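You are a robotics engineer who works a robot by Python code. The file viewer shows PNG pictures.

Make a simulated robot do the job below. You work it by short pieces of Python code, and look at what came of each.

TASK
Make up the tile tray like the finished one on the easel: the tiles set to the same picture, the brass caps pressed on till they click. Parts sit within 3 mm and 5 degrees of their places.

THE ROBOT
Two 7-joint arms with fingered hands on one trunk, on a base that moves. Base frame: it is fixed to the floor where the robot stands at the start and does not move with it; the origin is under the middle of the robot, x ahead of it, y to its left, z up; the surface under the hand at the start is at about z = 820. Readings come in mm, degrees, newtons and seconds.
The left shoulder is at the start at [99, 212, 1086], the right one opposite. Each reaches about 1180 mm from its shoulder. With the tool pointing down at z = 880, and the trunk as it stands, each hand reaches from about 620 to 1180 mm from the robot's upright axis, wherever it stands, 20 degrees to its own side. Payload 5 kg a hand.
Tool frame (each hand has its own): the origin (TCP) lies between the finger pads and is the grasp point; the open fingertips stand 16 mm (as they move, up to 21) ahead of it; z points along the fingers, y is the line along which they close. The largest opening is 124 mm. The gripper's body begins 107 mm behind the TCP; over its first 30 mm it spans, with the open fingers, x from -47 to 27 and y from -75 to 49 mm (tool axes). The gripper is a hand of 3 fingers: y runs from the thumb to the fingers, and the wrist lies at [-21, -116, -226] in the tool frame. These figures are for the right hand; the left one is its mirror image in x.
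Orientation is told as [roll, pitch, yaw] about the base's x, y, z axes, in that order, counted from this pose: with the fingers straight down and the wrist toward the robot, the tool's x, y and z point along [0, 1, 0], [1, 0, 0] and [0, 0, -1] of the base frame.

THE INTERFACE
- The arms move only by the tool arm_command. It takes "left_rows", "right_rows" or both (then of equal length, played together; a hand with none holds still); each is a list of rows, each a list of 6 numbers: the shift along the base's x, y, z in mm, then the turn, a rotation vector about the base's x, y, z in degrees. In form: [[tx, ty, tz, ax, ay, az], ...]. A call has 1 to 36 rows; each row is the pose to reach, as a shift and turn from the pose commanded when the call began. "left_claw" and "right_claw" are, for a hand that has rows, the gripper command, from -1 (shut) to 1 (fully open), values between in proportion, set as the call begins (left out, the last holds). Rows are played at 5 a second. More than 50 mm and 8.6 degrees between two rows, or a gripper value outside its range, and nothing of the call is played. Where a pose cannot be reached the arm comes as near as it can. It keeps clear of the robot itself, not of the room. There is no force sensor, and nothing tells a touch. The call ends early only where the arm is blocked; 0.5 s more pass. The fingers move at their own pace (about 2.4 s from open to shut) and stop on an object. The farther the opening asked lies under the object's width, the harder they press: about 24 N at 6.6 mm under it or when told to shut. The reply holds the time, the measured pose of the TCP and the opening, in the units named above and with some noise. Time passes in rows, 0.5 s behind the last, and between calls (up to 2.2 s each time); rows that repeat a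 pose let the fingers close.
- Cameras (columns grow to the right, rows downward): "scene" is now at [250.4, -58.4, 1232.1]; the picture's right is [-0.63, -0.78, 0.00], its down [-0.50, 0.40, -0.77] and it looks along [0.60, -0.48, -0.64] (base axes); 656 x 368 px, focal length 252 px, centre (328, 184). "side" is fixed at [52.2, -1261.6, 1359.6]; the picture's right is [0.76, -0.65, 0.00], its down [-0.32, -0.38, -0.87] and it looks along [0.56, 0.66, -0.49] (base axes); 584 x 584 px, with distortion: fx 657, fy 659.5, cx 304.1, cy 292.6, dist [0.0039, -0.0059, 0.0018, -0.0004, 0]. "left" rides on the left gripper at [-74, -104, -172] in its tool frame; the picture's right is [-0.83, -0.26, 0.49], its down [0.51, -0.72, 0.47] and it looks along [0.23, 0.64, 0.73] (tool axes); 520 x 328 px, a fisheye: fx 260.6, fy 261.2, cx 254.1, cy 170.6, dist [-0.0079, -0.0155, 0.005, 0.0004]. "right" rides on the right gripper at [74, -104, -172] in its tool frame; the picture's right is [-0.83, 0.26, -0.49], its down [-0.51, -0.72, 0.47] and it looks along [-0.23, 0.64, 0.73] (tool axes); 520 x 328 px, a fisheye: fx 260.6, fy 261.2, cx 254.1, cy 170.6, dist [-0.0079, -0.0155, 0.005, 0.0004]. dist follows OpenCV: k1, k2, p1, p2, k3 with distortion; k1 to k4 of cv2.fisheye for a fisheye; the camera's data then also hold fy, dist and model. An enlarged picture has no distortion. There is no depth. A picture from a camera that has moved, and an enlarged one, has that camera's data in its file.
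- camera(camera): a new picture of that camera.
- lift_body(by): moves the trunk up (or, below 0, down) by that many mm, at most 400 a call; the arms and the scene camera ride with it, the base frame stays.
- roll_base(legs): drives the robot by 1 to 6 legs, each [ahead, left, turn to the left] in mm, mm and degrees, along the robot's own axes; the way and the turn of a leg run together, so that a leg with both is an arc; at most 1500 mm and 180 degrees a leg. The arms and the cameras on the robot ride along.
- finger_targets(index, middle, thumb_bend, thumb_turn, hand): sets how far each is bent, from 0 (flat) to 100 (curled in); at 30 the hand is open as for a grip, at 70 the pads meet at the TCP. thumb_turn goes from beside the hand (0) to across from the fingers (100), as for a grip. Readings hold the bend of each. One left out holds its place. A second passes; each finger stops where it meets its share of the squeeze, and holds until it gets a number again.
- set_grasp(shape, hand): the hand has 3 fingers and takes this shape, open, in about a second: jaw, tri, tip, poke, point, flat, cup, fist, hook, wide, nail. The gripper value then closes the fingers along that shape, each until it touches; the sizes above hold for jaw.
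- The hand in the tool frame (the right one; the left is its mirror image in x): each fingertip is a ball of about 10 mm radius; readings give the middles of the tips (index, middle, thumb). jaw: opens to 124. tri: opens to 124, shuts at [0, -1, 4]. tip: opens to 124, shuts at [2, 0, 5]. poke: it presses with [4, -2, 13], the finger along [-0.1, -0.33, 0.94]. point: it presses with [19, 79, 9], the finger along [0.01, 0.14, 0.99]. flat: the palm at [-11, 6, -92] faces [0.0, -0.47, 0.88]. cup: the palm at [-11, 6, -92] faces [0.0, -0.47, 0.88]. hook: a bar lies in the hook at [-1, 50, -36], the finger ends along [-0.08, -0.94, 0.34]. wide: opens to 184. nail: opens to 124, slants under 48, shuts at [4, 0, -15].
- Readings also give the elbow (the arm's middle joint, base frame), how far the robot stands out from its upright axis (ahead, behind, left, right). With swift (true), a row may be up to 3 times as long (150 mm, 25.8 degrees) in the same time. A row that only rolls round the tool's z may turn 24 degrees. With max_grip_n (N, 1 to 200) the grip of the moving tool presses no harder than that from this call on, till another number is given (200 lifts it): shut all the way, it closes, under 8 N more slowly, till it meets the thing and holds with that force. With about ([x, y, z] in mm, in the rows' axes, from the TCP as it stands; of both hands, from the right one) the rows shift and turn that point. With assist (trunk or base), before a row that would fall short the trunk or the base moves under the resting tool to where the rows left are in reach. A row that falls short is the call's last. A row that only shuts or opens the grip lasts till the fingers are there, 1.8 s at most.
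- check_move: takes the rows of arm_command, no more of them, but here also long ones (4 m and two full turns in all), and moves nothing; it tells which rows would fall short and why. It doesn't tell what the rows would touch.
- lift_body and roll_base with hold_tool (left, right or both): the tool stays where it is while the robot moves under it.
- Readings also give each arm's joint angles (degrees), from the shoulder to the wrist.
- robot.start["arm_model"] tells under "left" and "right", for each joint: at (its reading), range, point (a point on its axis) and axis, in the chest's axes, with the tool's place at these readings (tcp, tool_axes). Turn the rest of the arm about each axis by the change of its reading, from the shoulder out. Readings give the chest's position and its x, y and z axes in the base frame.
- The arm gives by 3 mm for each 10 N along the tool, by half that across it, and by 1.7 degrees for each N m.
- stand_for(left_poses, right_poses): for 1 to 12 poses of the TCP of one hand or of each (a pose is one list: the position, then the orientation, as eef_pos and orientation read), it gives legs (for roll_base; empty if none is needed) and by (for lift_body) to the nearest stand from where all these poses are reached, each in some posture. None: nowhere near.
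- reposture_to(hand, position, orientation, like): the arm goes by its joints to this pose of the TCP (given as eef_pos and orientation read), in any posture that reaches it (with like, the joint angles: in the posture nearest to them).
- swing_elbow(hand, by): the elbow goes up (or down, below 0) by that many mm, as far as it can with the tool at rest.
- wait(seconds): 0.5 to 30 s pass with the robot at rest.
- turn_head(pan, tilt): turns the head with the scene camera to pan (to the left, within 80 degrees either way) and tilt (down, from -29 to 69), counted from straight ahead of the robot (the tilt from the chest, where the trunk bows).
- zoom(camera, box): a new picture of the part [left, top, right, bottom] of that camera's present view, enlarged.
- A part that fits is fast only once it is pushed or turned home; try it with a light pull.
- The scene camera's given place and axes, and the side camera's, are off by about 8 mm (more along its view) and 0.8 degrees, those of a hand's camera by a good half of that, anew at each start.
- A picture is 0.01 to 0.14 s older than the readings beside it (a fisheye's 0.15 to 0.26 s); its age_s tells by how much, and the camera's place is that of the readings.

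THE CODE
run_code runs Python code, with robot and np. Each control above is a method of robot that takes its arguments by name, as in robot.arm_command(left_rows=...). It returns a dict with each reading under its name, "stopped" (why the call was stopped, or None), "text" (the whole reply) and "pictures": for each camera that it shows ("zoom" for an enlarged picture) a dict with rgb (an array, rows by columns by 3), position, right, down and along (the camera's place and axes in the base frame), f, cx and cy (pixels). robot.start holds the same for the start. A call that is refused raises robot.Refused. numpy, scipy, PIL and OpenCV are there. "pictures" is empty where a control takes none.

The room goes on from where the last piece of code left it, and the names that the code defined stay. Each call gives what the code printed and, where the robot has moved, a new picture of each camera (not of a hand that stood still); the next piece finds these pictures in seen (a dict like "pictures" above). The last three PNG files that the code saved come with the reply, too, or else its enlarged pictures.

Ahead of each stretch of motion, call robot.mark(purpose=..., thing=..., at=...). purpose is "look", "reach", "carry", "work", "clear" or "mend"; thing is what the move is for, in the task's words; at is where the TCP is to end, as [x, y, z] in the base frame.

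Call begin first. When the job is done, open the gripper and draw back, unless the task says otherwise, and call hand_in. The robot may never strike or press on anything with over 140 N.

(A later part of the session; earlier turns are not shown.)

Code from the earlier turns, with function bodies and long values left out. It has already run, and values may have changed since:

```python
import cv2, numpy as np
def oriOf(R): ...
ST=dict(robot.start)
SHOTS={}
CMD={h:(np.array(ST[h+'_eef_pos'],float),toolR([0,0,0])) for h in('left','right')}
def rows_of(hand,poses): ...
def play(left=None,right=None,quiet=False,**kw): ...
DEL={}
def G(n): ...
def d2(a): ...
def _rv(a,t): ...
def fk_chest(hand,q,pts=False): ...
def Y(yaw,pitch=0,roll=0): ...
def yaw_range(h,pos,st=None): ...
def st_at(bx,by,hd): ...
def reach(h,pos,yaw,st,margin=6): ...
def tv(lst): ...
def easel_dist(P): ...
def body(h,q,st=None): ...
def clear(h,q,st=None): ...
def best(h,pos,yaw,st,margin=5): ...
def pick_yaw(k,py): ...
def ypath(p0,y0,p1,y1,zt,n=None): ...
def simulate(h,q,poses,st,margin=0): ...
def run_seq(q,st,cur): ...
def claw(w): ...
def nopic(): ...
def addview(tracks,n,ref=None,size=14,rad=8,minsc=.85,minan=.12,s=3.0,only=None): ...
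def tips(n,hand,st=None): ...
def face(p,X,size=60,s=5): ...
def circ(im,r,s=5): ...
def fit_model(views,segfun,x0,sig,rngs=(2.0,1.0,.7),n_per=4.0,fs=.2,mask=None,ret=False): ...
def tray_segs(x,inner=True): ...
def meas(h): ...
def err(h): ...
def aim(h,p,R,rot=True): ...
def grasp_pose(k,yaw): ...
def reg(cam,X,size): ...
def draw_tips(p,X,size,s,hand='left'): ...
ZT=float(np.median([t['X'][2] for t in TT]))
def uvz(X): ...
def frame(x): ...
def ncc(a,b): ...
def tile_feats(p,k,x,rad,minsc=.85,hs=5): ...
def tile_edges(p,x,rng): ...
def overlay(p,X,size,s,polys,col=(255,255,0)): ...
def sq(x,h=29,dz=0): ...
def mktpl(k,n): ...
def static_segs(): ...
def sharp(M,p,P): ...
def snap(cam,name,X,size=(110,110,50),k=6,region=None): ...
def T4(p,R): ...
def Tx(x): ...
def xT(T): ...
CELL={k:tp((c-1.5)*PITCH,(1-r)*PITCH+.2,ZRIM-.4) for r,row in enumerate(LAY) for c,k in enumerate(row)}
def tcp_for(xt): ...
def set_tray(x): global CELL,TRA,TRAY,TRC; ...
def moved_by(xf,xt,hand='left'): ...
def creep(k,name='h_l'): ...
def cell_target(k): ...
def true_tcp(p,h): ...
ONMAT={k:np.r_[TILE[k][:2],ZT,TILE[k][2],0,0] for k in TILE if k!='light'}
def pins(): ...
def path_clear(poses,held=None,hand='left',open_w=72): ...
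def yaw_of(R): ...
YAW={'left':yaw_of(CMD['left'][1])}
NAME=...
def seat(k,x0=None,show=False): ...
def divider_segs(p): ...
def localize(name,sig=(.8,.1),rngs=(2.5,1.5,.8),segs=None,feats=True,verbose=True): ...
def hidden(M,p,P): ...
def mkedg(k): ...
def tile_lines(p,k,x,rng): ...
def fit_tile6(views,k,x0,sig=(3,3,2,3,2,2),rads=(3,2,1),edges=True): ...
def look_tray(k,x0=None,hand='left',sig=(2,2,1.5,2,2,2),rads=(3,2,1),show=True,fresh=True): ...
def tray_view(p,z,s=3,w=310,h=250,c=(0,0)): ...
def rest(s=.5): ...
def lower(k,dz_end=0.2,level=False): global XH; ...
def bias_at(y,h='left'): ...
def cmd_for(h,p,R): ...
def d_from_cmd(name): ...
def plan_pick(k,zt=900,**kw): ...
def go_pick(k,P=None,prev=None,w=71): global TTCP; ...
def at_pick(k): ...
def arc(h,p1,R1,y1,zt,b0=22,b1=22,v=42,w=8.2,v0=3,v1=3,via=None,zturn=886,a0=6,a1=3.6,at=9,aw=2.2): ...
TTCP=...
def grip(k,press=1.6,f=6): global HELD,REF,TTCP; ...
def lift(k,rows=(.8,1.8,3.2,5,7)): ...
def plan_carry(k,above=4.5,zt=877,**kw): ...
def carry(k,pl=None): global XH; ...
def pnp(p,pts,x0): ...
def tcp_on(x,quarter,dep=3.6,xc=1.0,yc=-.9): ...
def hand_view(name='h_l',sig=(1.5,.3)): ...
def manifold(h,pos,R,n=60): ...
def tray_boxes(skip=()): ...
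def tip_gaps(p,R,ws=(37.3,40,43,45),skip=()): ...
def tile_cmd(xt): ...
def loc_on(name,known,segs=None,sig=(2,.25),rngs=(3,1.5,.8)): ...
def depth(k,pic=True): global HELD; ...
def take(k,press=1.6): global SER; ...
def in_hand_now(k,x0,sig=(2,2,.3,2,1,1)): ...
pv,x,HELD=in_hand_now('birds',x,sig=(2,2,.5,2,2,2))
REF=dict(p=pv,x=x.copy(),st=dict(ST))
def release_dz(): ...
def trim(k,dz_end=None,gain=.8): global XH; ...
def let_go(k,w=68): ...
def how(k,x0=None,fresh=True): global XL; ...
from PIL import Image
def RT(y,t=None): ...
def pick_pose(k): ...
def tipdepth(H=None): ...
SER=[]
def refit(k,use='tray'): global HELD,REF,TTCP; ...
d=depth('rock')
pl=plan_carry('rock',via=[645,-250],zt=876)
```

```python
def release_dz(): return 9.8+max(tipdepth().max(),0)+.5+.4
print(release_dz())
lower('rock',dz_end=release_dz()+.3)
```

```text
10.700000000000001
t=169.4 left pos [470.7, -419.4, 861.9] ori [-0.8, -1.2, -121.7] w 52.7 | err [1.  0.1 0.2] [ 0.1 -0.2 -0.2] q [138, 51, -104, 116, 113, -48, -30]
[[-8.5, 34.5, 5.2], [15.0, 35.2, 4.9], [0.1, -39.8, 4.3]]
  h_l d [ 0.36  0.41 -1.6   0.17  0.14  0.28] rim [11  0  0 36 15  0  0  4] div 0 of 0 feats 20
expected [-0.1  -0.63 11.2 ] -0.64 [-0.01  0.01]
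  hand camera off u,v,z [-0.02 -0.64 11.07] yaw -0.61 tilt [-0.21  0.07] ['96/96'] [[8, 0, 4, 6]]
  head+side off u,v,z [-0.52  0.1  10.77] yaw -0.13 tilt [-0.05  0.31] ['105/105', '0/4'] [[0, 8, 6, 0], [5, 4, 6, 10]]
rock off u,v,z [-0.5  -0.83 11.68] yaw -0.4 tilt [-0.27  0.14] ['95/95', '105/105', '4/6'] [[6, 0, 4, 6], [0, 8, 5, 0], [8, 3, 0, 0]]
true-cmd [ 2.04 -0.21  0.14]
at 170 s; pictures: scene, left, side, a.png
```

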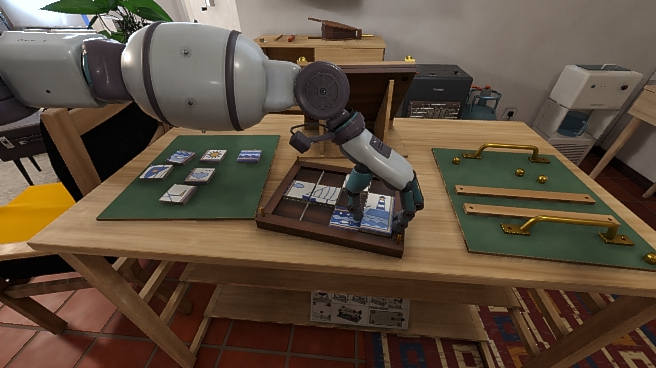

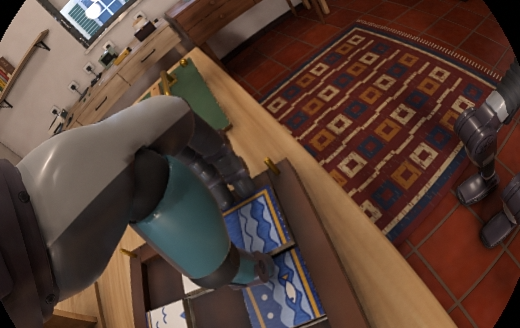

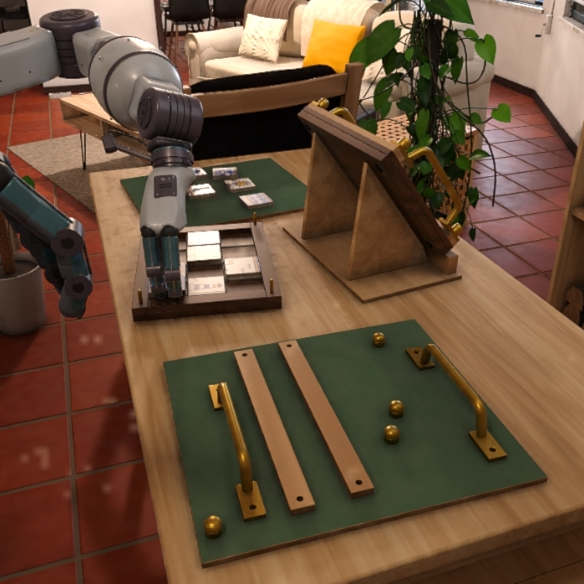

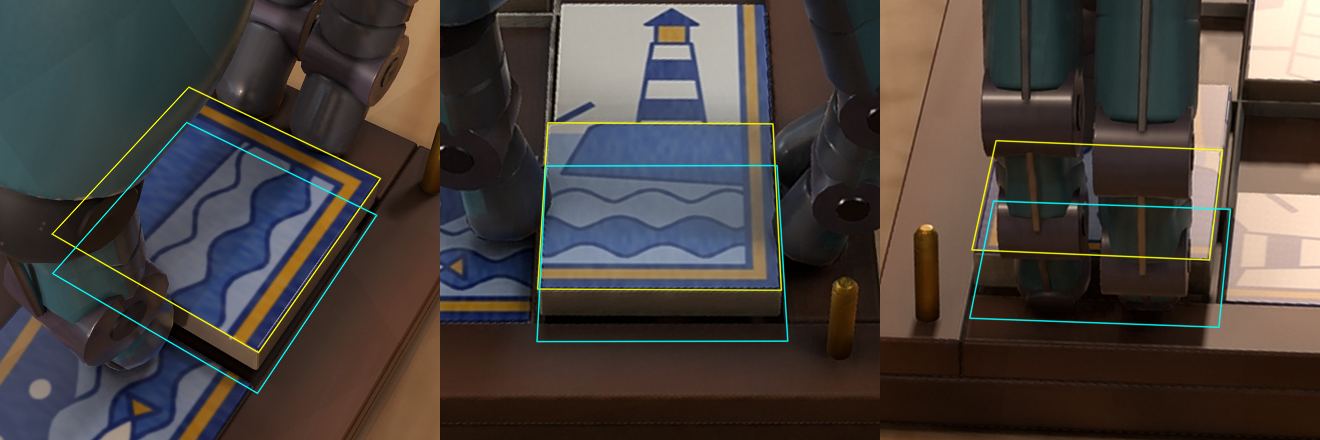

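```python
print(let_go('rock'))
```

```text
rock lies off u,v,z [ 0.36 -0.82  0.64] yaw 0.15 tilt [-0.5  -0.01] ['98/98', '110/110', '2/8'] [[1, 0, 0, 2], [0, 14, 14, 0], [5, 11, 1, 0]]
True
at 171 s; pictures: scene, left, side, a.png
```

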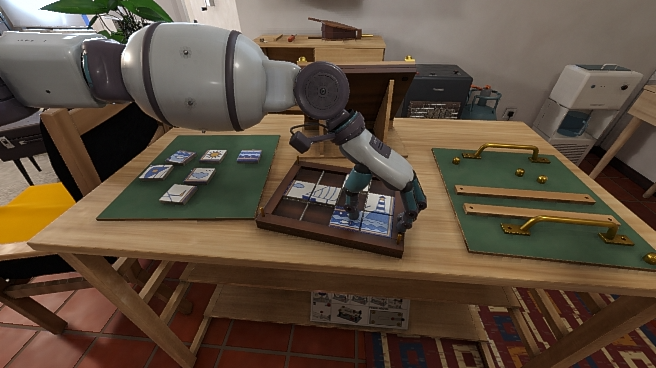

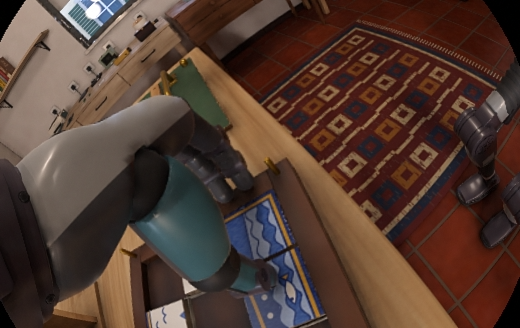

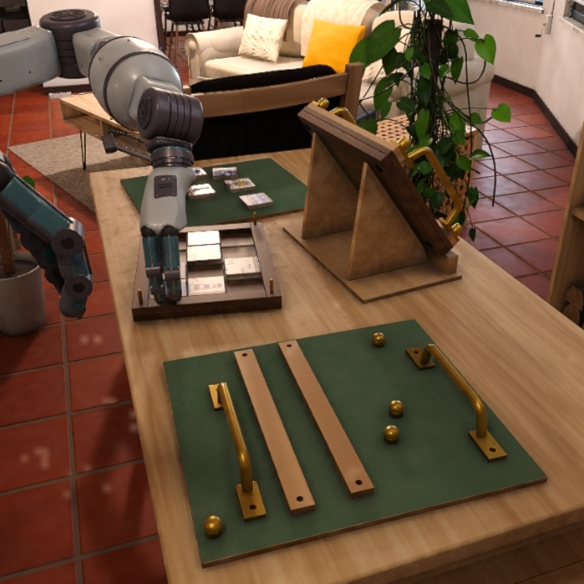

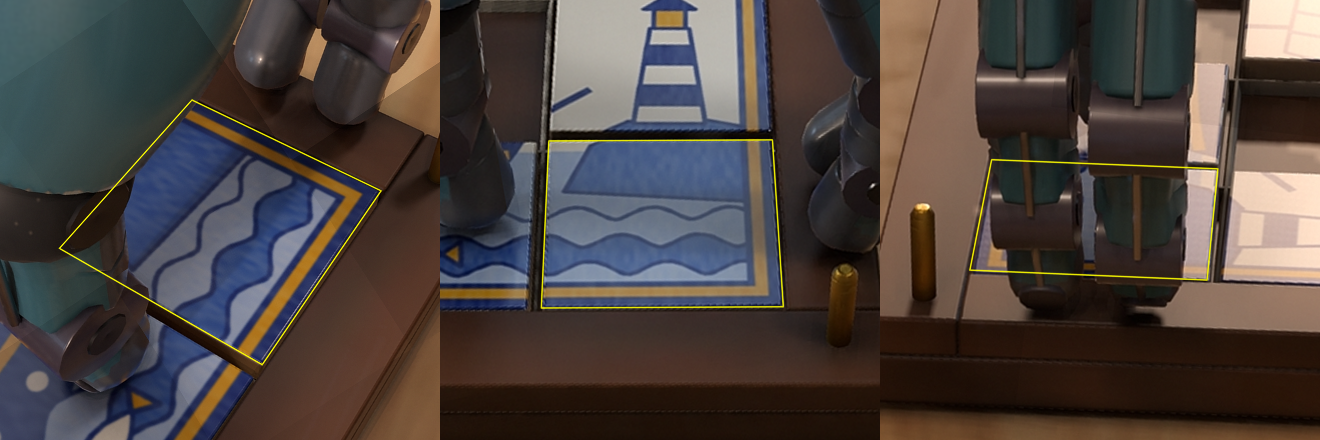

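```python
def mat_gaps(k,w=68):
    p,R,y=pick_pose(k); out={}
    T=np.array([[-8.5,w/2+9.5,5],[15.7,w/2+9.5,5],[0,-w/2-10,3.2]])@R.T+p
    for kk,x in ONMAT.items():
        if kk==k: continue
        o,u,v,n=frame(x); d=np.abs((T-o)@np.c_[u,v])-29; g=np.linalg.norm(np.maximum(d,0),axis=1)-11
        if g.min()<15: out[kk]=g.round(1)
    return out
def grip(k,press=1.6,f=5):
    global HELD,REF,TTCP
    g=pick_pose(k); p,R=CMD['left']; dz=float(np.clip(g[0][2]-TTCP[0][2],-3,1.5))
    robot.mark(purpose='reach',thing=NAME[k],at=g[0].round().tolist())
    play(left=[(p+[0,0,dz-press*t],R) for t in(.4,.7,1,1,.6)],left_claw=claw(44),max_grip_n=f)
    snap('left','p_l',None,region=[200,20,500,328]); refit(k,'tiles'); tp_=np.array(ST['left_fingertips'])
    span=round((tp_[0,1]+tp_[1,1])/2-tp_[2,1],1); print('span',span,tp_.tolist())
    return span,HELD[2,3]
def take(k,press=1.6):
    global SER
    span,dep=grip(k,press=press,f=5); SER=[]
    if not(72.5<span<76.4 and dep<4.2): print('grip not good'); return False
    d1=lift(k,rows=(.8,1.8,3.2,4.6,6)); print('tip depth',tipdepth())
    return d1<4.6 and tipdepth().min()>-.8
for k in ONMAT: print(k,mat_gaps(k))
P=plan_pick('flag',zt=894)[1:]
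r=robot.check_move(left_rows=rows_of('left',P)); print(r['text'][:300]); nopic()
```

```text
fishc {'sun': array([88.1, 93.5,  4.7])}
sun {'cloud': array([97.2, 97.7,  9.9])}
hull {}
bluesail {}
cloud {}
flag {}
flag 22 rows, pins 16.2 sim (array([ 137.92,   90.16, -103.59,  101.76,  125.91,  -74.34,  -72.68]), 0.3, 192, 188, 5)
every row is in reach
left fingertips at the last pose, as now bent (base frame): [[668.0, -55.0, 840.0], [689.0, -63.0, 840.0], [712.0, 26.0, 839.0]]
at 171 s; pictures: scene, side, n.png
```

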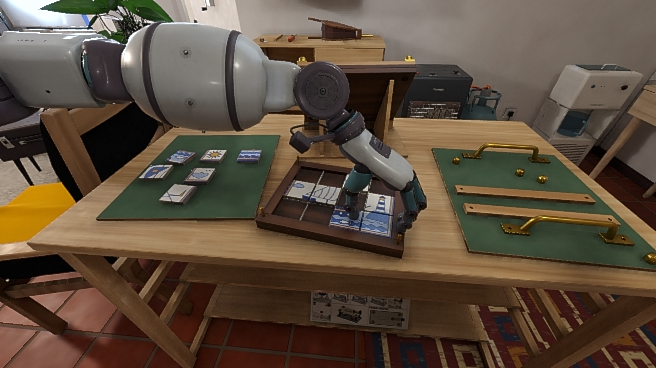

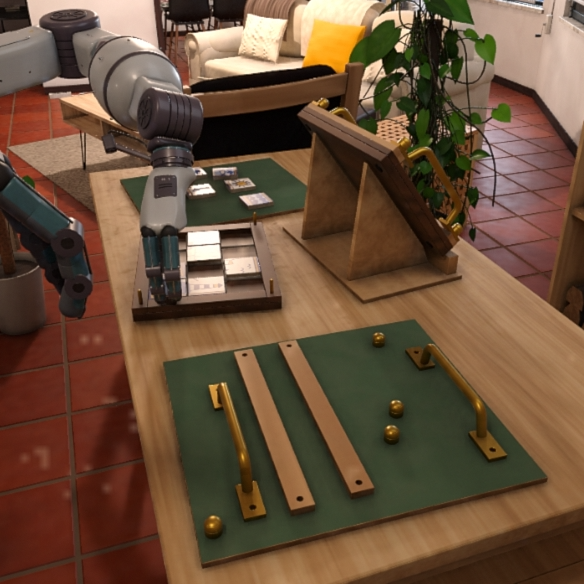

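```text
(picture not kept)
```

```python
go_pick('flag',P,prev='rock',w=68)
```

```text
t=175.7 left pos [693.2, -18.4, 845.5] ori [0.2, -1.3, -114.0] w 68.0 | err [ 0.5 -1.2  2.5] [-0.  -0.2 -0.1] q [131, 90, -97, 102, 126, -74, -73]
tray moved [ 0.13 -0.06 -0.07 -0.07] 812 / 899
rock lies off u,v,z [ 0.32 -0.51  0.29] yaw 0.37 tilt [-0.33 -0.09] ['110/110', '110/110'] [[0, 14, 14, 0], [6, 7, 7, 12]]
  p_l d [ 0.05 -0.5  -0.57  0.07 -0.01  0.08] {'flag': 78}
true tcp - wanted [-0.51 -0.02  1.27] ori [   0.    -1.4 -114. ] true - cmd [ 1.85 -1.35  0.04] [[-8.3, 44.0, 5.0], [14.9, 43.5, 5.1], [0.5, -44.9, 3.5]]
at 176 s; pictures: scene, left, side, a.png
```

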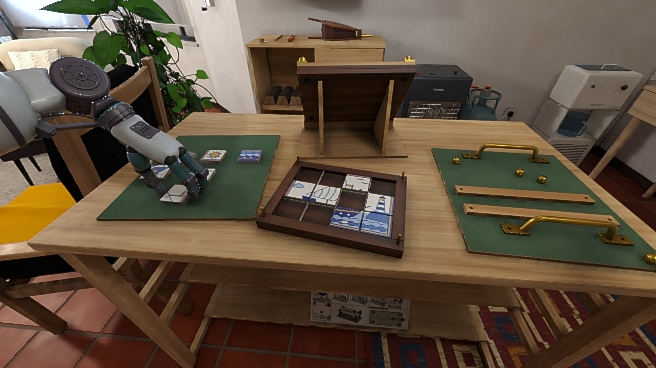

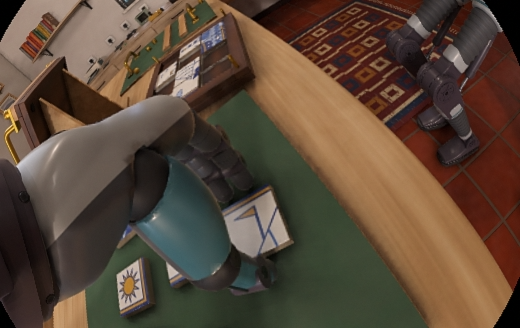

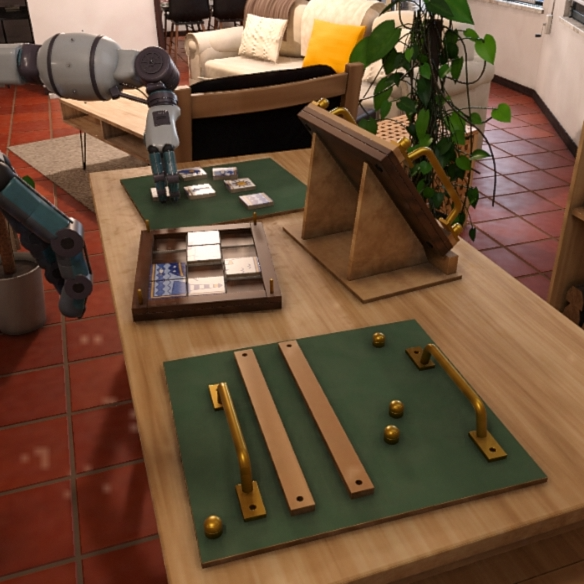

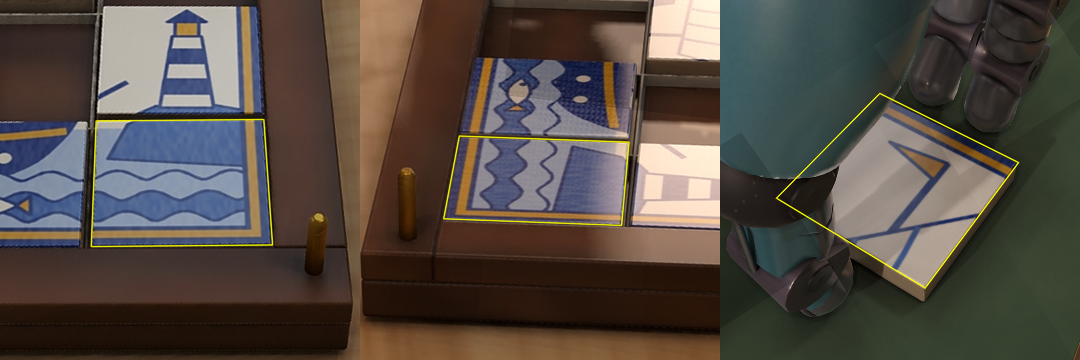

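```python
ok=take('flag'); print(ok)
pl=plan_carry('flag',via=[675,-230],zt=876)
```

```text
t=177.3 left pos [693.7, -17.3, 843.7] ori [0.1, -0.7, -114.0] w 54.1 | err [ 1.  -0.1  2.9] [ 0.6 -0.4 -0.1] q [131, 90, -96, 102, 125, -74, -72]
  p_l d [ 0.08  0.85 -0.2  -0.05 -0.   -0.01] {'flag': 15}
tiles true-cmd [ 3.04 -0.68 -1.02] [   0.01   -1.31 -113.87] tile shift [ 2.57  5.46 -0.02  0.19] ['73/73'] in hand [-0.94 -5.06  1.15] [2.73 2.66 2.89]
span 75.0 [[-8.3, 31.6, 4.8], [15.7, 32.0, 3.6], [-0.7, -43.2, 4.2]]
t=178.8 in hand [-1.53 -4.31  1.67] change [-0.85 -0.45 -0.5   0.51 -4.88 -0.03] ['76/76'] [[-8.3, 31.6, 4.8], [16.0, 32.1, 3.6], [-0.6, -39.9, 2.8]] {'middle': (4.0, 7.1), 'index': (1.4, 4.3), 'thumb': (-1.8, -12.9), 'kn': (1.1, 3.1)}
tip depth [-1.18 -1.31  5.25]
False
flag 22 rows, to yaw -31.4 pins 13.9 sim (array([131.26,  56.52, -96.92, 122.76,  48.56, -73.72,  77.8 ]), 0.3, 64, 194, 17)
at 179 s; pictures: scene, left, side, a.png
```

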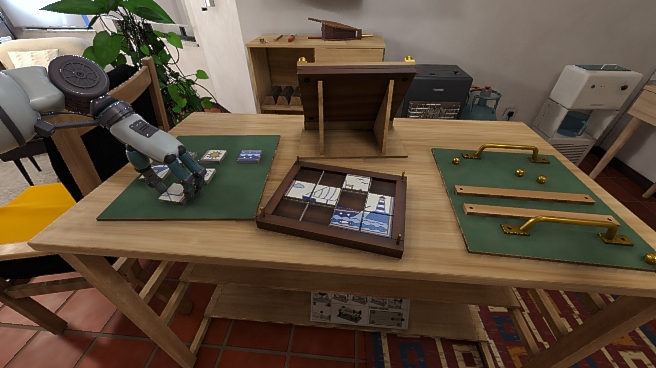

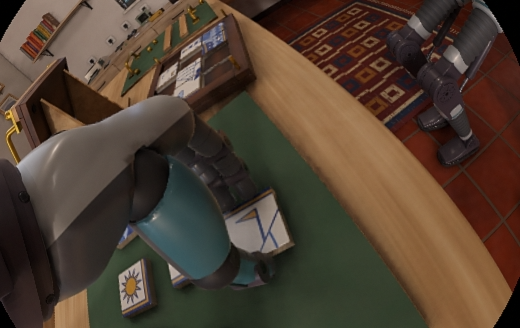

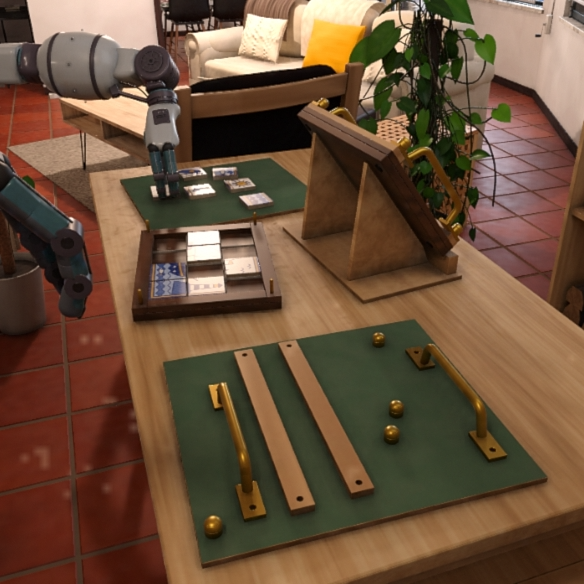

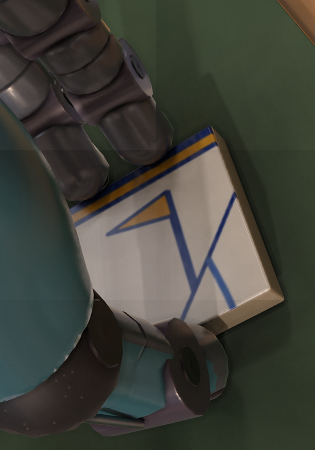

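```python
TILT=-.9
p,R=CMD['left']; y=YAW['left']; R1=RT(y); z0=p[2]-6+.96   # commanded height of first touch
robot.mark(purpose='mend',thing=NAME['flag'],at=[694,-18,842])
play(left=[(np.r_[p[:2],z0+d],R1) for d in (3,1,-1,-3,-4.5,-4.5)])
def look_mat(k):
    c=ONMAT[k][:3]; snap('left','p_l',None,region=[130,20,500,328])
    DEL['p_l']=d_from_cmd('p_l'); pv=loc_on('p_l',{a:b for a,b in ONMAT.items() if a!=k}); return pv
snap('left','p_l',None,region=[200,20,500,328])
q=G('p_l'); DEL['p_l']=d_from_cmd('p_l'); q=G('p_l')
x,inf=fit_tile6([q],'flag',REF['x'],sig=(3,3,3,3,3,3),rads=(4,3,2,1)); H=np.linalg.inv(T4(*true_tcp(q,'left')))@Tx(x)
print(x.round(2),inf['nf'],H[:3,3].round(2),tipdepth(H),ST['left_fingertips'])
Image.fromarray(SHOTS['p_l']['rgb'][145*6:295*6,200*6:305*6]).save('b.png')
```

```text
t=180.1 left pos [691.8, -18.7, 844.5] ori [0.3, -1.1, -114.0] w 50.5 | err [-0.9 -1.5  7.2] [-0.3 -0.2 -0.1] q [130, 90, -96, 102, 126, -74, -73]
[ 696.67  -16.41  830.95 -113.87   -0.56   -0.2 ] ['72/72'] [ 0.61 -2.74  5.61] [-1.66 -1.8  -1.51] [[-8.3, 31.6, 4.8], [16.0, 32.1, 3.6], [-0.6, -40.7, 4.6]]
at 180 s; pictures: scene, left, side, b.png
```

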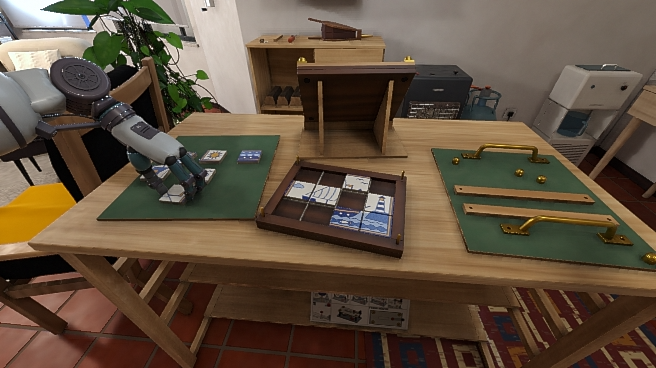

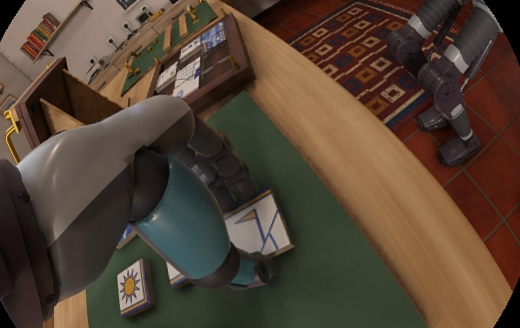

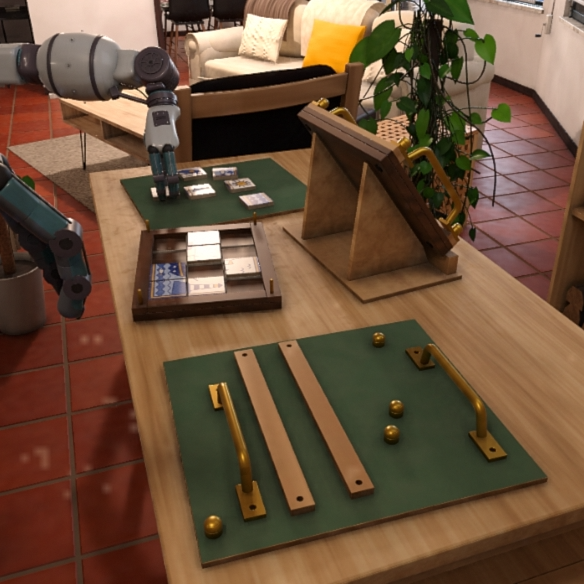

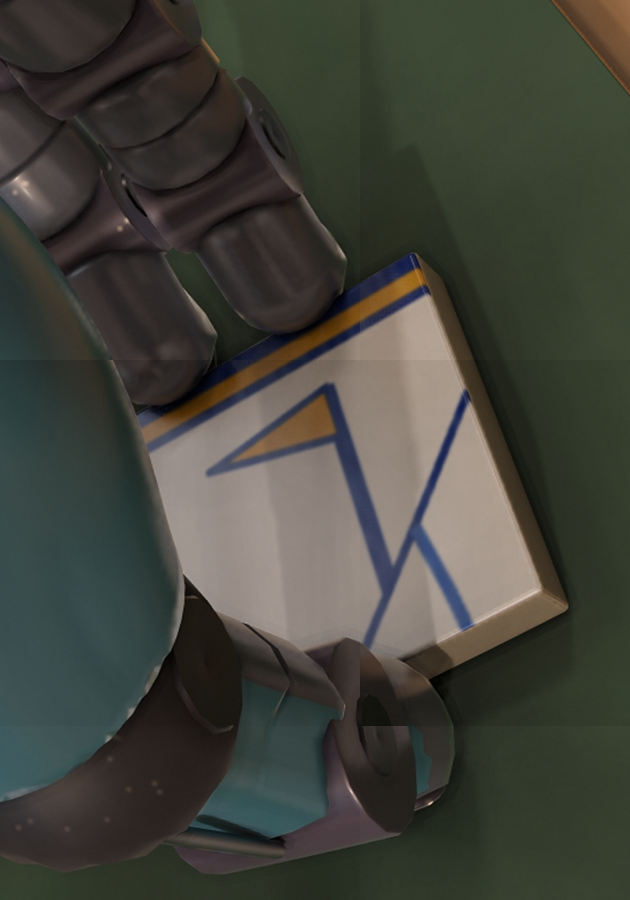

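```python
def wide(nm):
    snap('left',nm,None,region=[100,0,400,328]); return nm
wide('w0'); 
p,R=CMD['left']
robot.mark(purpose='mend',thing=NAME['flag'],at=[696,-16,842])
p1=np.r_[p[:2]-d2(YAW['left'])*2.5,z0+.2]
play(left=[(np.r_[p[:2],z0-1],R),(np.r_[p[:2],z0+.2],R),(np.r_[p[:2],z0+.2],R),((np.r_[p[:2],z0+.2]+p1)/2,R),(p1,R)],left_claw=claw(66)); rest()
wide('w1')
oth={a:b for a,b in ONMAT.items() if a!='flag'}
for nm in('w0','w1'):
    pv=loc_on(nm,oth,sig=(4,.4),rngs=(6,3,1.5,.8)); tpos,tR=true_tcp(pv,'left')
    x,inf=fit_tile6([pv],'flag',np.r_[REF['x'][:2],ZT,REF['x'][3],0,0],sig=(4,4,3,3,.1,.1),rads=(5,3,2,1))
    print(nm,'tcp',tpos.round(2),oriOf(tR).round(2),'flag',x.round(2),inf['nf'])
print(CMD['left'][0],ST['left_fingertips'],ST['left_eef_pos'])
Image.fromarray(SHOTS['w1']['rgb'][100*6:328*6:2,100*6:400*6:2]).save('b.png')
```

```text
Traceback (most recent call last):
  File "code110", line 7, in <module>
    p1=np.r_[p[:2]-d2(YAW['left'])*2.5,z0+.2]
             ~~~~~^~~~~~~~~~~~~~~~~~~~
ValueError: operands could not be broadcast together with shapes (2,) (3,)
at 180 s; pictures: 2226_zoom.png, 2227_zoom.png, 2228_zoom.png
```

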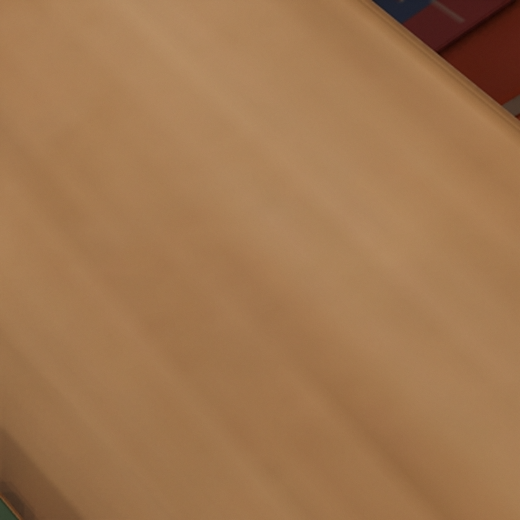

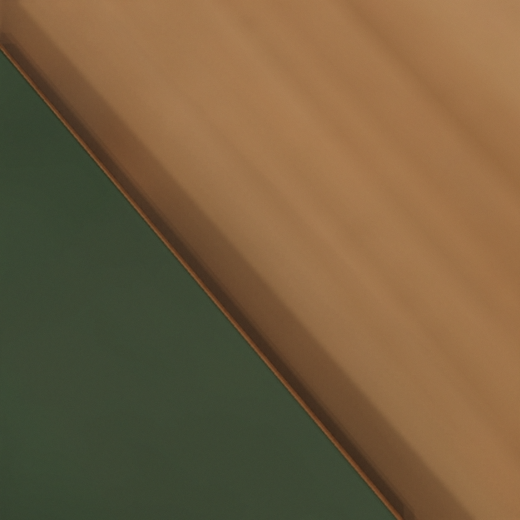

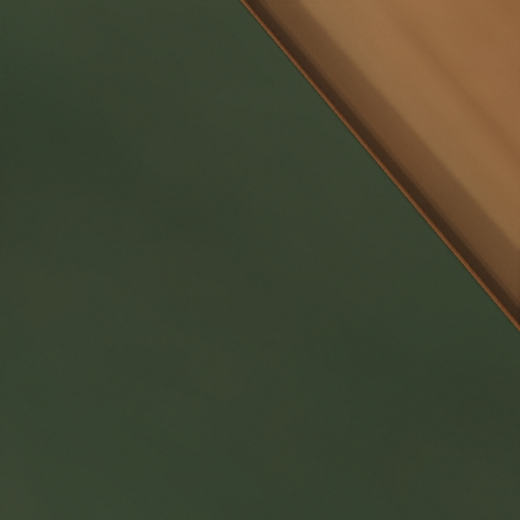

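```python
p,R=CMD['left']
robot.mark(purpose='mend',thing=NAME['flag'],at=[696,-16,842])
p1=np.r_[p[:2]-d2(YAW['left'])[:2]*2.0,z0+.2]
play(left=[(np.r_[p[:2],z0-1],R),(np.r_[p[:2],z0+.2],R),(np.r_[p[:2],z0+.2],R),((np.r_[p[:2],z0+.2]+p1)/2,R),(p1,R)],left_claw=claw(66)); rest()
wide('w1'); nopic()
oth={a:b for a,b in ONMAT.items() if a!='flag'}
for nm in('w0','w1'):
    pv=loc_on(nm,oth,sig=(4,.4),rngs=(6,3,1.5,.8)); tpos,tR=true_tcp(pv,'left')
    x,inf=fit_tile6([pv],'flag',np.r_[REF['x'][:2],ZT,REF['x'][3],0,0],sig=(4,4,3,3,.1,.1),rads=(5,3,2,1))
    print(nm,'tcp',tpos.round(2),oriOf(tR).round(2),'flag',x.round(2),inf['nf'])
print(CMD['left'][0],ST['left_fingertips'],ST['left_eef_pos'])
Image.fromarray(SHOTS['w1']['rgb'][100*6:328*6:2,100*6:400*6:2]).save('b.png')
```

```text
t=181.5 left pos [694.0, -14.5, 844.0] ori [0.2, -0.8, -113.9] w 68.5 | err [0.5 0.9 2. ] [ 0.  -0.2 -0. ] q [130, 90, -96, 102, 125, -74, -73]
  w0 d [ 0.07 -2.77 -0.95  0.26 -0.41  0.09] {'sun': 110, 'cloud': 7}
w0 tcp [694.03 -18.73 844.45] [   0.28   -1.31 -113.9 ] flag [ 695.7   -17.04  838.2  -113.88   -0.01    0.  ] ['72/72']
  w1 d [ 0.72 -0.79 -1.52 -0.02 -0.13  0.19] {'sun': 110, 'cloud': 4}
w1 tcp [695.3  -15.96 842.72] [   0.23   -0.9  -113.97] flag [ 695.84  -16.71  838.51 -113.7     0.03   -0.  ] ['78/78']
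[693.54 -15.4  841.96] [[-8.2, 42.9, 5.5], [16.0, 43.1, 4.9], [-0.2, -47.7, 5.0]] [693.8, -14.4, 843.9]
at 182 s; pictures: scene, left, side, n.png, b.png
```

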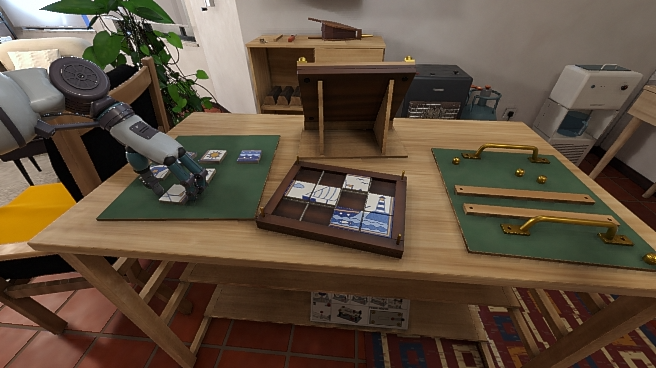

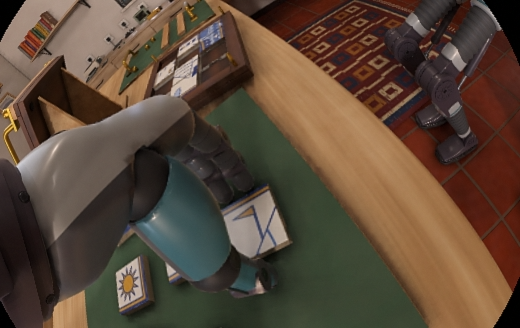

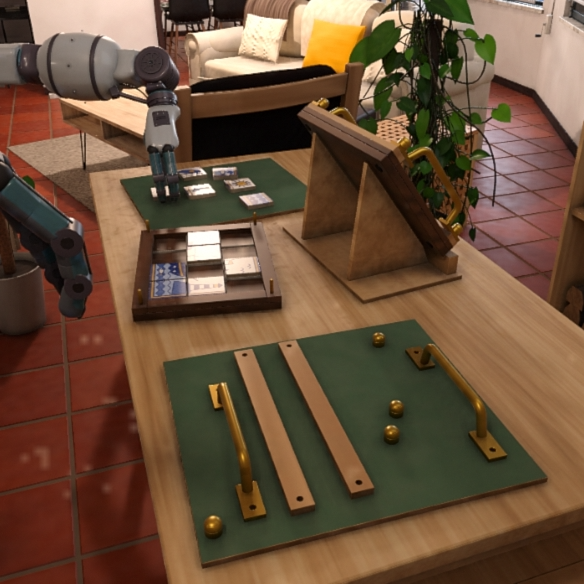

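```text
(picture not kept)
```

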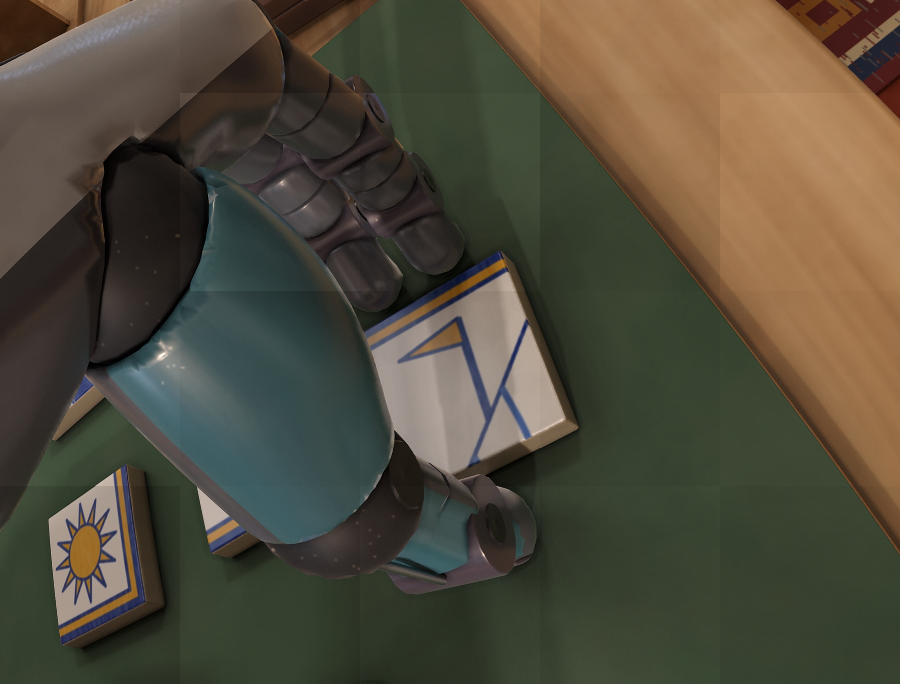

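```python
ONMAT['flag']=np.array([695.84,-16.71,ZT,-113.75,0,0])
def measure(k,nm='p_l',region=[100,100,400,328],own=False):
    """hand and tile from the hand camera, with the other tiles as reference"""
    global HELD,REF,TTCP
    snap('left',nm,None,region=region)
    pv=loc_on(nm,ONMAT if own else {a:b for a,b in ONMAT.items() if a!=k},sig=(3,.3),rngs=(5,3,1.5,.8)); tpos,tR=true_tcp(pv,'left')
    x,inf=fit_tile6([pv],k,ONMAT[k],sig=(4,4,3,3,.1,.1),rads=(5,3,2,1)); H=np.linalg.inv(T4(tpos,tR))@Tx(x)
    print('tcp',tpos.round(2),'-cmd',(tpos-CMD['left'][0]).round(2),oriOf(tR).round(2),'tile',(x-ONMAT[k])[:4].round(2),inf['nf'],'in hand',H[:3,3].round(2),tipdepth(H),ST['left_fingertips'],ST['left_eef_pos'])
    HELD=H; REF=dict(p=pv,x=x.copy(),st=dict(ST)); TTCP=(tpos,tR)
p,R=CMD['left']; p=p+np.r_[.5,0,0]
robot.mark(purpose='mend',thing=NAME['flag'],at=[696,-17,842])
play(left=[(p+[0,0,1.2],R),(p+[0,0,1.2],R),(p+[0,0,.8],R)],left_claw=claw(58),max_grip_n=5)
measure('flag'); nopic()
```

```text
t=183.1 left pos [693.8, -14.3, 844.2] ori [0.2, -0.7, -114.0] w 57.4 | err [-0.2  1.1  1.4] [ 0.1 -0.3 -0.1] q [130, 90, -96, 102, 125, -75, -73]
  p_l d [ 1.17 -0.49 -1.    0.03 -0.1   0.15] {'sun': 110, 'cloud': 5}
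tcp [695.48 -15.95 842.77] -cmd [ 1.44 -0.55  0.01] [   0.16   -0.94 -113.97] tile [ 0.73  0.9  -0.24 -0.5 ] ['75/75'] in hand [ 0.93 -0.64  4.46] [-0.12 -0.24 -0.66] [[-7.5, 38.0, 5.3], [15.8, 39.5, 3.6], [-0.4, -39.7, 3.1]] [693.8, -14.3, 844.2]
at 183 s; pictures: scene, left, side, n.png
```

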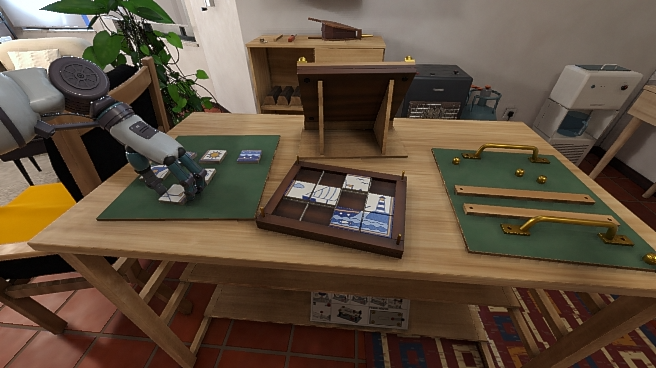

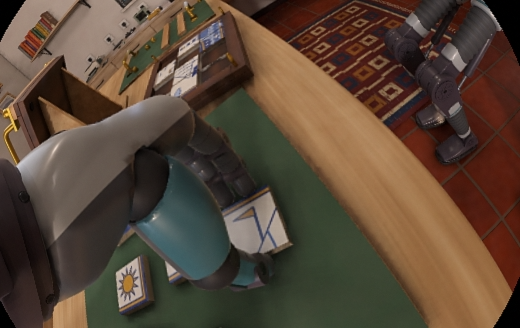

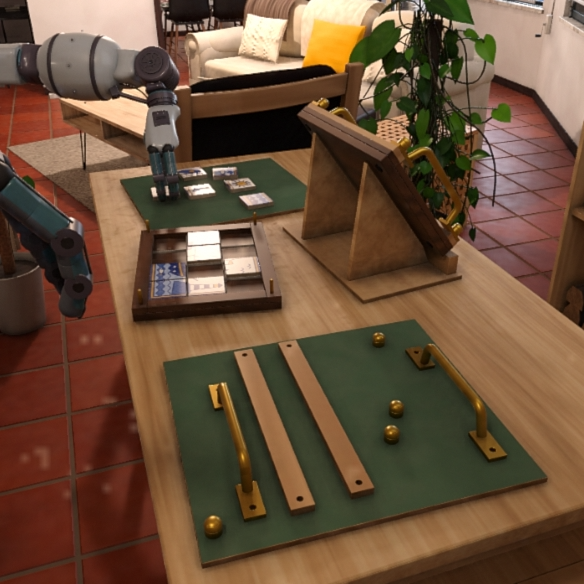

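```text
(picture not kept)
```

```python
p,R=CMD['left']; ONMAT['flag'][:4]=[REF['x'][0],REF['x'][1],ZT,REF['x'][3]]
play(left=[(p+[0,0,-2],R),(p+[0,0,-4],R),(p+[0,0,-4],R)])
measure('flag'); nopic()
```

```text
t=184.1 left pos [694.2, -14.7, 844.0] ori [0.2, -0.3, -114.0] w 57.9 | err [0.2 0.7 5.2] [ 0.5 -0.4 -0.1] q [130, 90, -96, 102, 125, -75, -72]
  p_l d [ 0.12 -2.17  1.14  0.13  0.04  0.08] {'sun': 26, 'cloud': 7}
tcp [694.13 -18.69 838.36] -cmd [ 0.09 -3.29 -0.4 ] [  -0.01   -0.97 -114.04] tile [-1.99 -2.67 -4.25 -0.05] ['76/76'] in hand [ 0.32 -0.44  4.05] [ 0.26  0.2  -0.24] [[-8.5, 39.0, 4.7], [15.8, 39.5, 3.6], [-0.6, -39.4, 4.0]] [694.2, -14.7, 844.0]
at 184 s; pictures: scene, side, n.png
```

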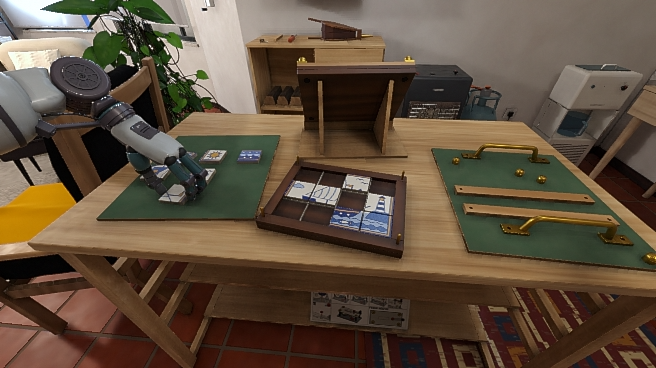

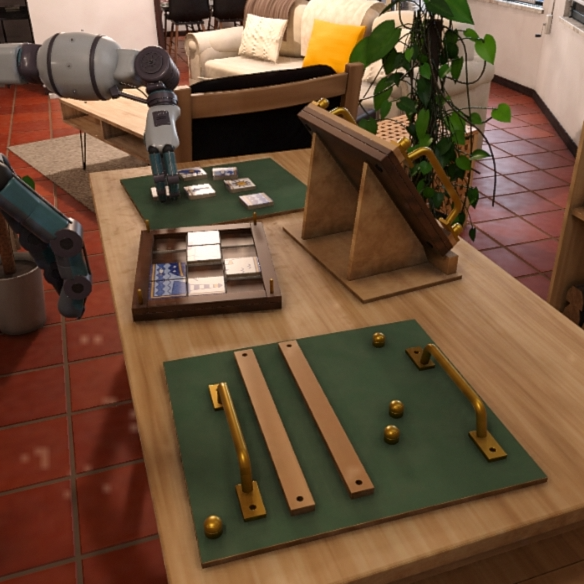

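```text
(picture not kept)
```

```python
TILT=-.3
p,R=CMD['left']; R1=RT(YAW['left'])
play(left=[(np.r_[p[:2],z],R1) for z in (839.5,840.2,840.8,841.2,841.2)],left_claw=claw(44),max_grip_n=5)
def d_from(name,pos):
    """camera correction for a guessed true TCP"""
    return d_from_cmd(name)
measure('flag'); nopic()
```

```text
t=185.3 left pos [693.8, -14.9, 843.6] ori [0.4, -0.1, -114.0] w 53.9 | err [-0.2  0.5  2.4] [ 0.  -0.4 -0.1] q [130, 90, -96, 102, 125, -74, -72]
  p_l d [ 0.49 -0.93 -1.72  0.01 -0.18  0.16] {'sun': 110, 'cloud': 6}
tcp [695.87 -16.18 842.42] -cmd [ 1.83 -0.78  1.22] [   0.23   -0.36 -113.93] tile [-0.14 -0.75 -0.46 -0.19] ['73/73'] in hand [0.65 0.09 4.34] [ 0.39  0.24 -0.91] [[-7.9, 36.5, 4.3], [16.2, 35.8, 5.7], [-0.1, -39.6, 3.3]] [693.8, -14.9, 843.6]
at 185 s; pictures: scene, left, side, n.png
```

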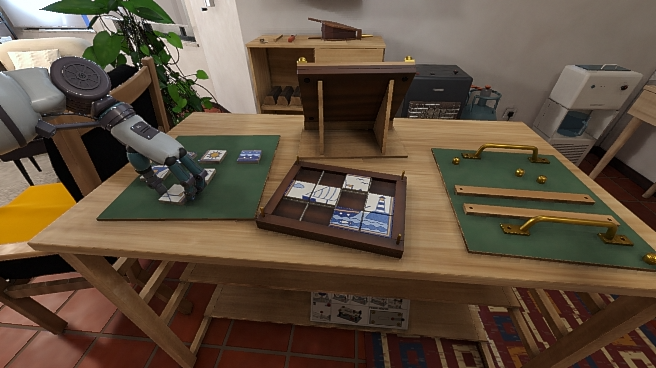

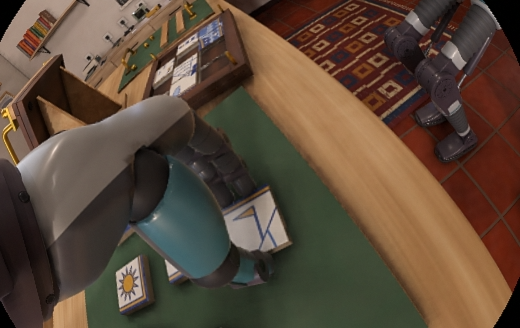

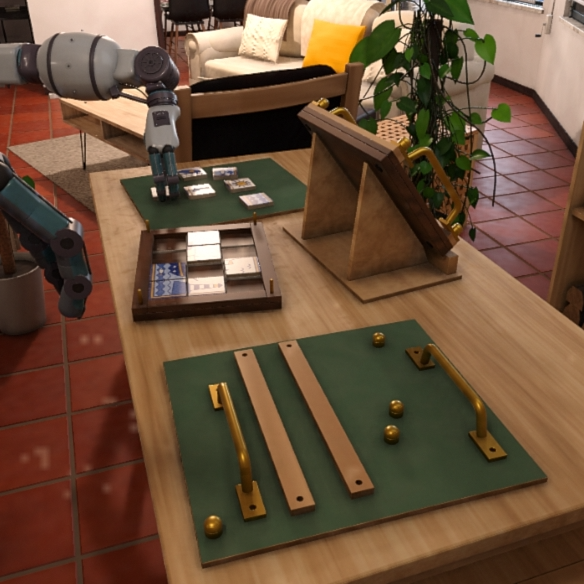

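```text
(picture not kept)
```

```python
SER=[]
snap('left','p_l2',None,region=[200,145,305,295]); 
d=lift('flag',rows=(.8,1.8,3.2,4.6,6)); print(d,tipdepth())
```

```text
t=186.6 in hand [ 0.84 -0.04  5.26] change [ 0.22  0.04 -0.92 -0.06  0.12 -0.9 ] ['74/74'] [[-8.0, 35.2, 5.6], [16.2, 35.8, 5.7], [-0.1, -39.6, 3.3]] {'middle': (1.9, 4.4), 'index': (0.4, 5.7), 'thumb': (-0.0, 1.1), 'kn': (2.1, 4.2)}
5.258106661891702 [-0.32 -0.85 -1.89]
at 187 s; pictures: scene, left, side, a.png
```

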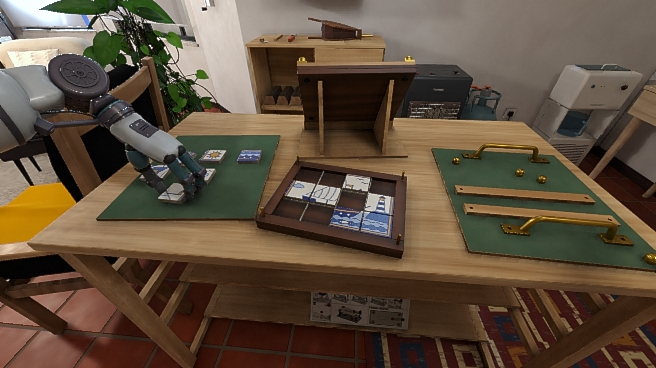

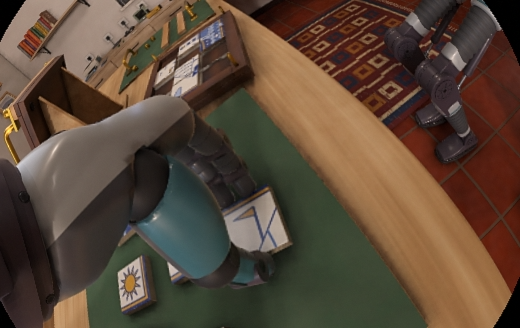

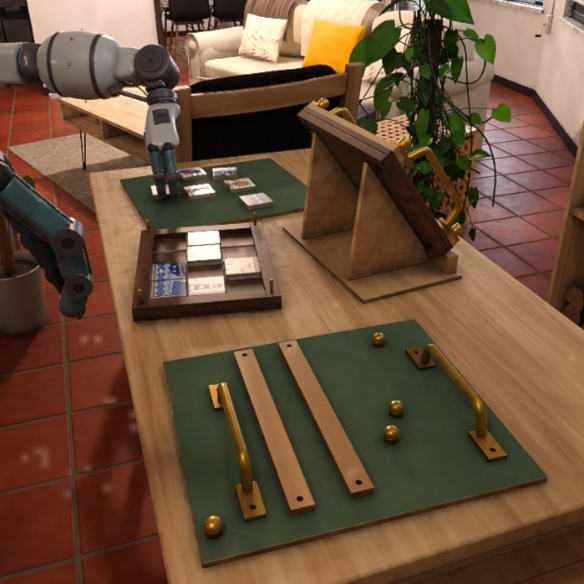

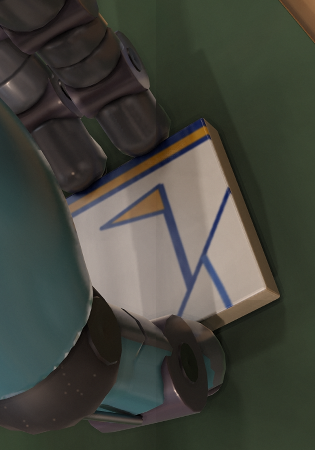

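```python
p,R=CMD['left']
robot.mark(purpose='mend',thing=NAME['flag'],at=[696,-17,842])
play(left=[(np.r_[p[:2],z],R) for z in (844.5,842.5,841.3)])
play(left=[(np.r_[p[:2],z],R) for z in (841.,841.)],left_claw=claw(57.5),max_grip_n=8)
play(left=[(np.r_[p[:2],z],R) for z in (841.4,841.9,842.2)],left_claw=claw(54),max_grip_n=8)
measure('flag'); 
d=lift('flag',rows=(.5,1.3,2.6,4,5)); print(d,tipdepth(),ST['left_opening'] if 'left_opening' in ST else '')
```

```text
t=187.5 left pos [694.2, -15.1, 844.1] ori [0.3, -0.4, -114.1] w 53.2 | err [0.2 0.3 2.8] [-0.2 -0.2 -0.2] q [130, 90, -95, 102, 125, -74, -72]
t=188.4 left pos [694.1, -15.3, 844.0] ori [0.2, -0.4, -114.1] w 56.4 | err [0.1 0.1 3. ] [-0.2 -0.1 -0.2] q [130, 90, -95, 102, 125, -74, -72]
t=189.7 left pos [693.9, -15.1, 844.0] ori [0.2, -0.3, -114.1] w 53.9 | err [-0.1  0.3  1.8] [-0.1 -0.2 -0.2] q [130, 90, -95, 102, 125, -75, -72]
  p_l d [ 1.02 -0.72 -1.31 -0.   -0.13  0.19] {'sun': 110, 'cloud': 6}
tcp [695.57 -15.94 842.65] -cmd [ 1.53 -0.54  0.45] [   0.21   -0.32 -113.97] tile [ 0.14 -0.08 -0.17 -0.7 ] ['73/73'] in hand [ 1.01 -0.53  4.28] [ 0.47  0.33 -0.88] [[-8.0, 35.4, 4.8], [16.2, 37.0, 4.7], [-0.6, -39.3, 4.6]] [693.9, -15.1, 844.0]
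t=191.2 in hand [ 0.46 -0.13  8.09] change [-0.66 -0.17 -3.81  0.23  0.18  0.05] ['76/76'] [[-8.0, 35.4, 4.8], [16.2, 37.0, 4.7], [-0.8, -37.1, 4.1]] {'middle': (3.4, 0.9), 'index': (-0.0, 4.2), 'thumb': (2.8, -11.6), 'kn': (1.7, 2.9)}
8.092925186672119 [-3.24 -3.36 -4.82]
at 191 s; pictures: scene, side, a.png
```

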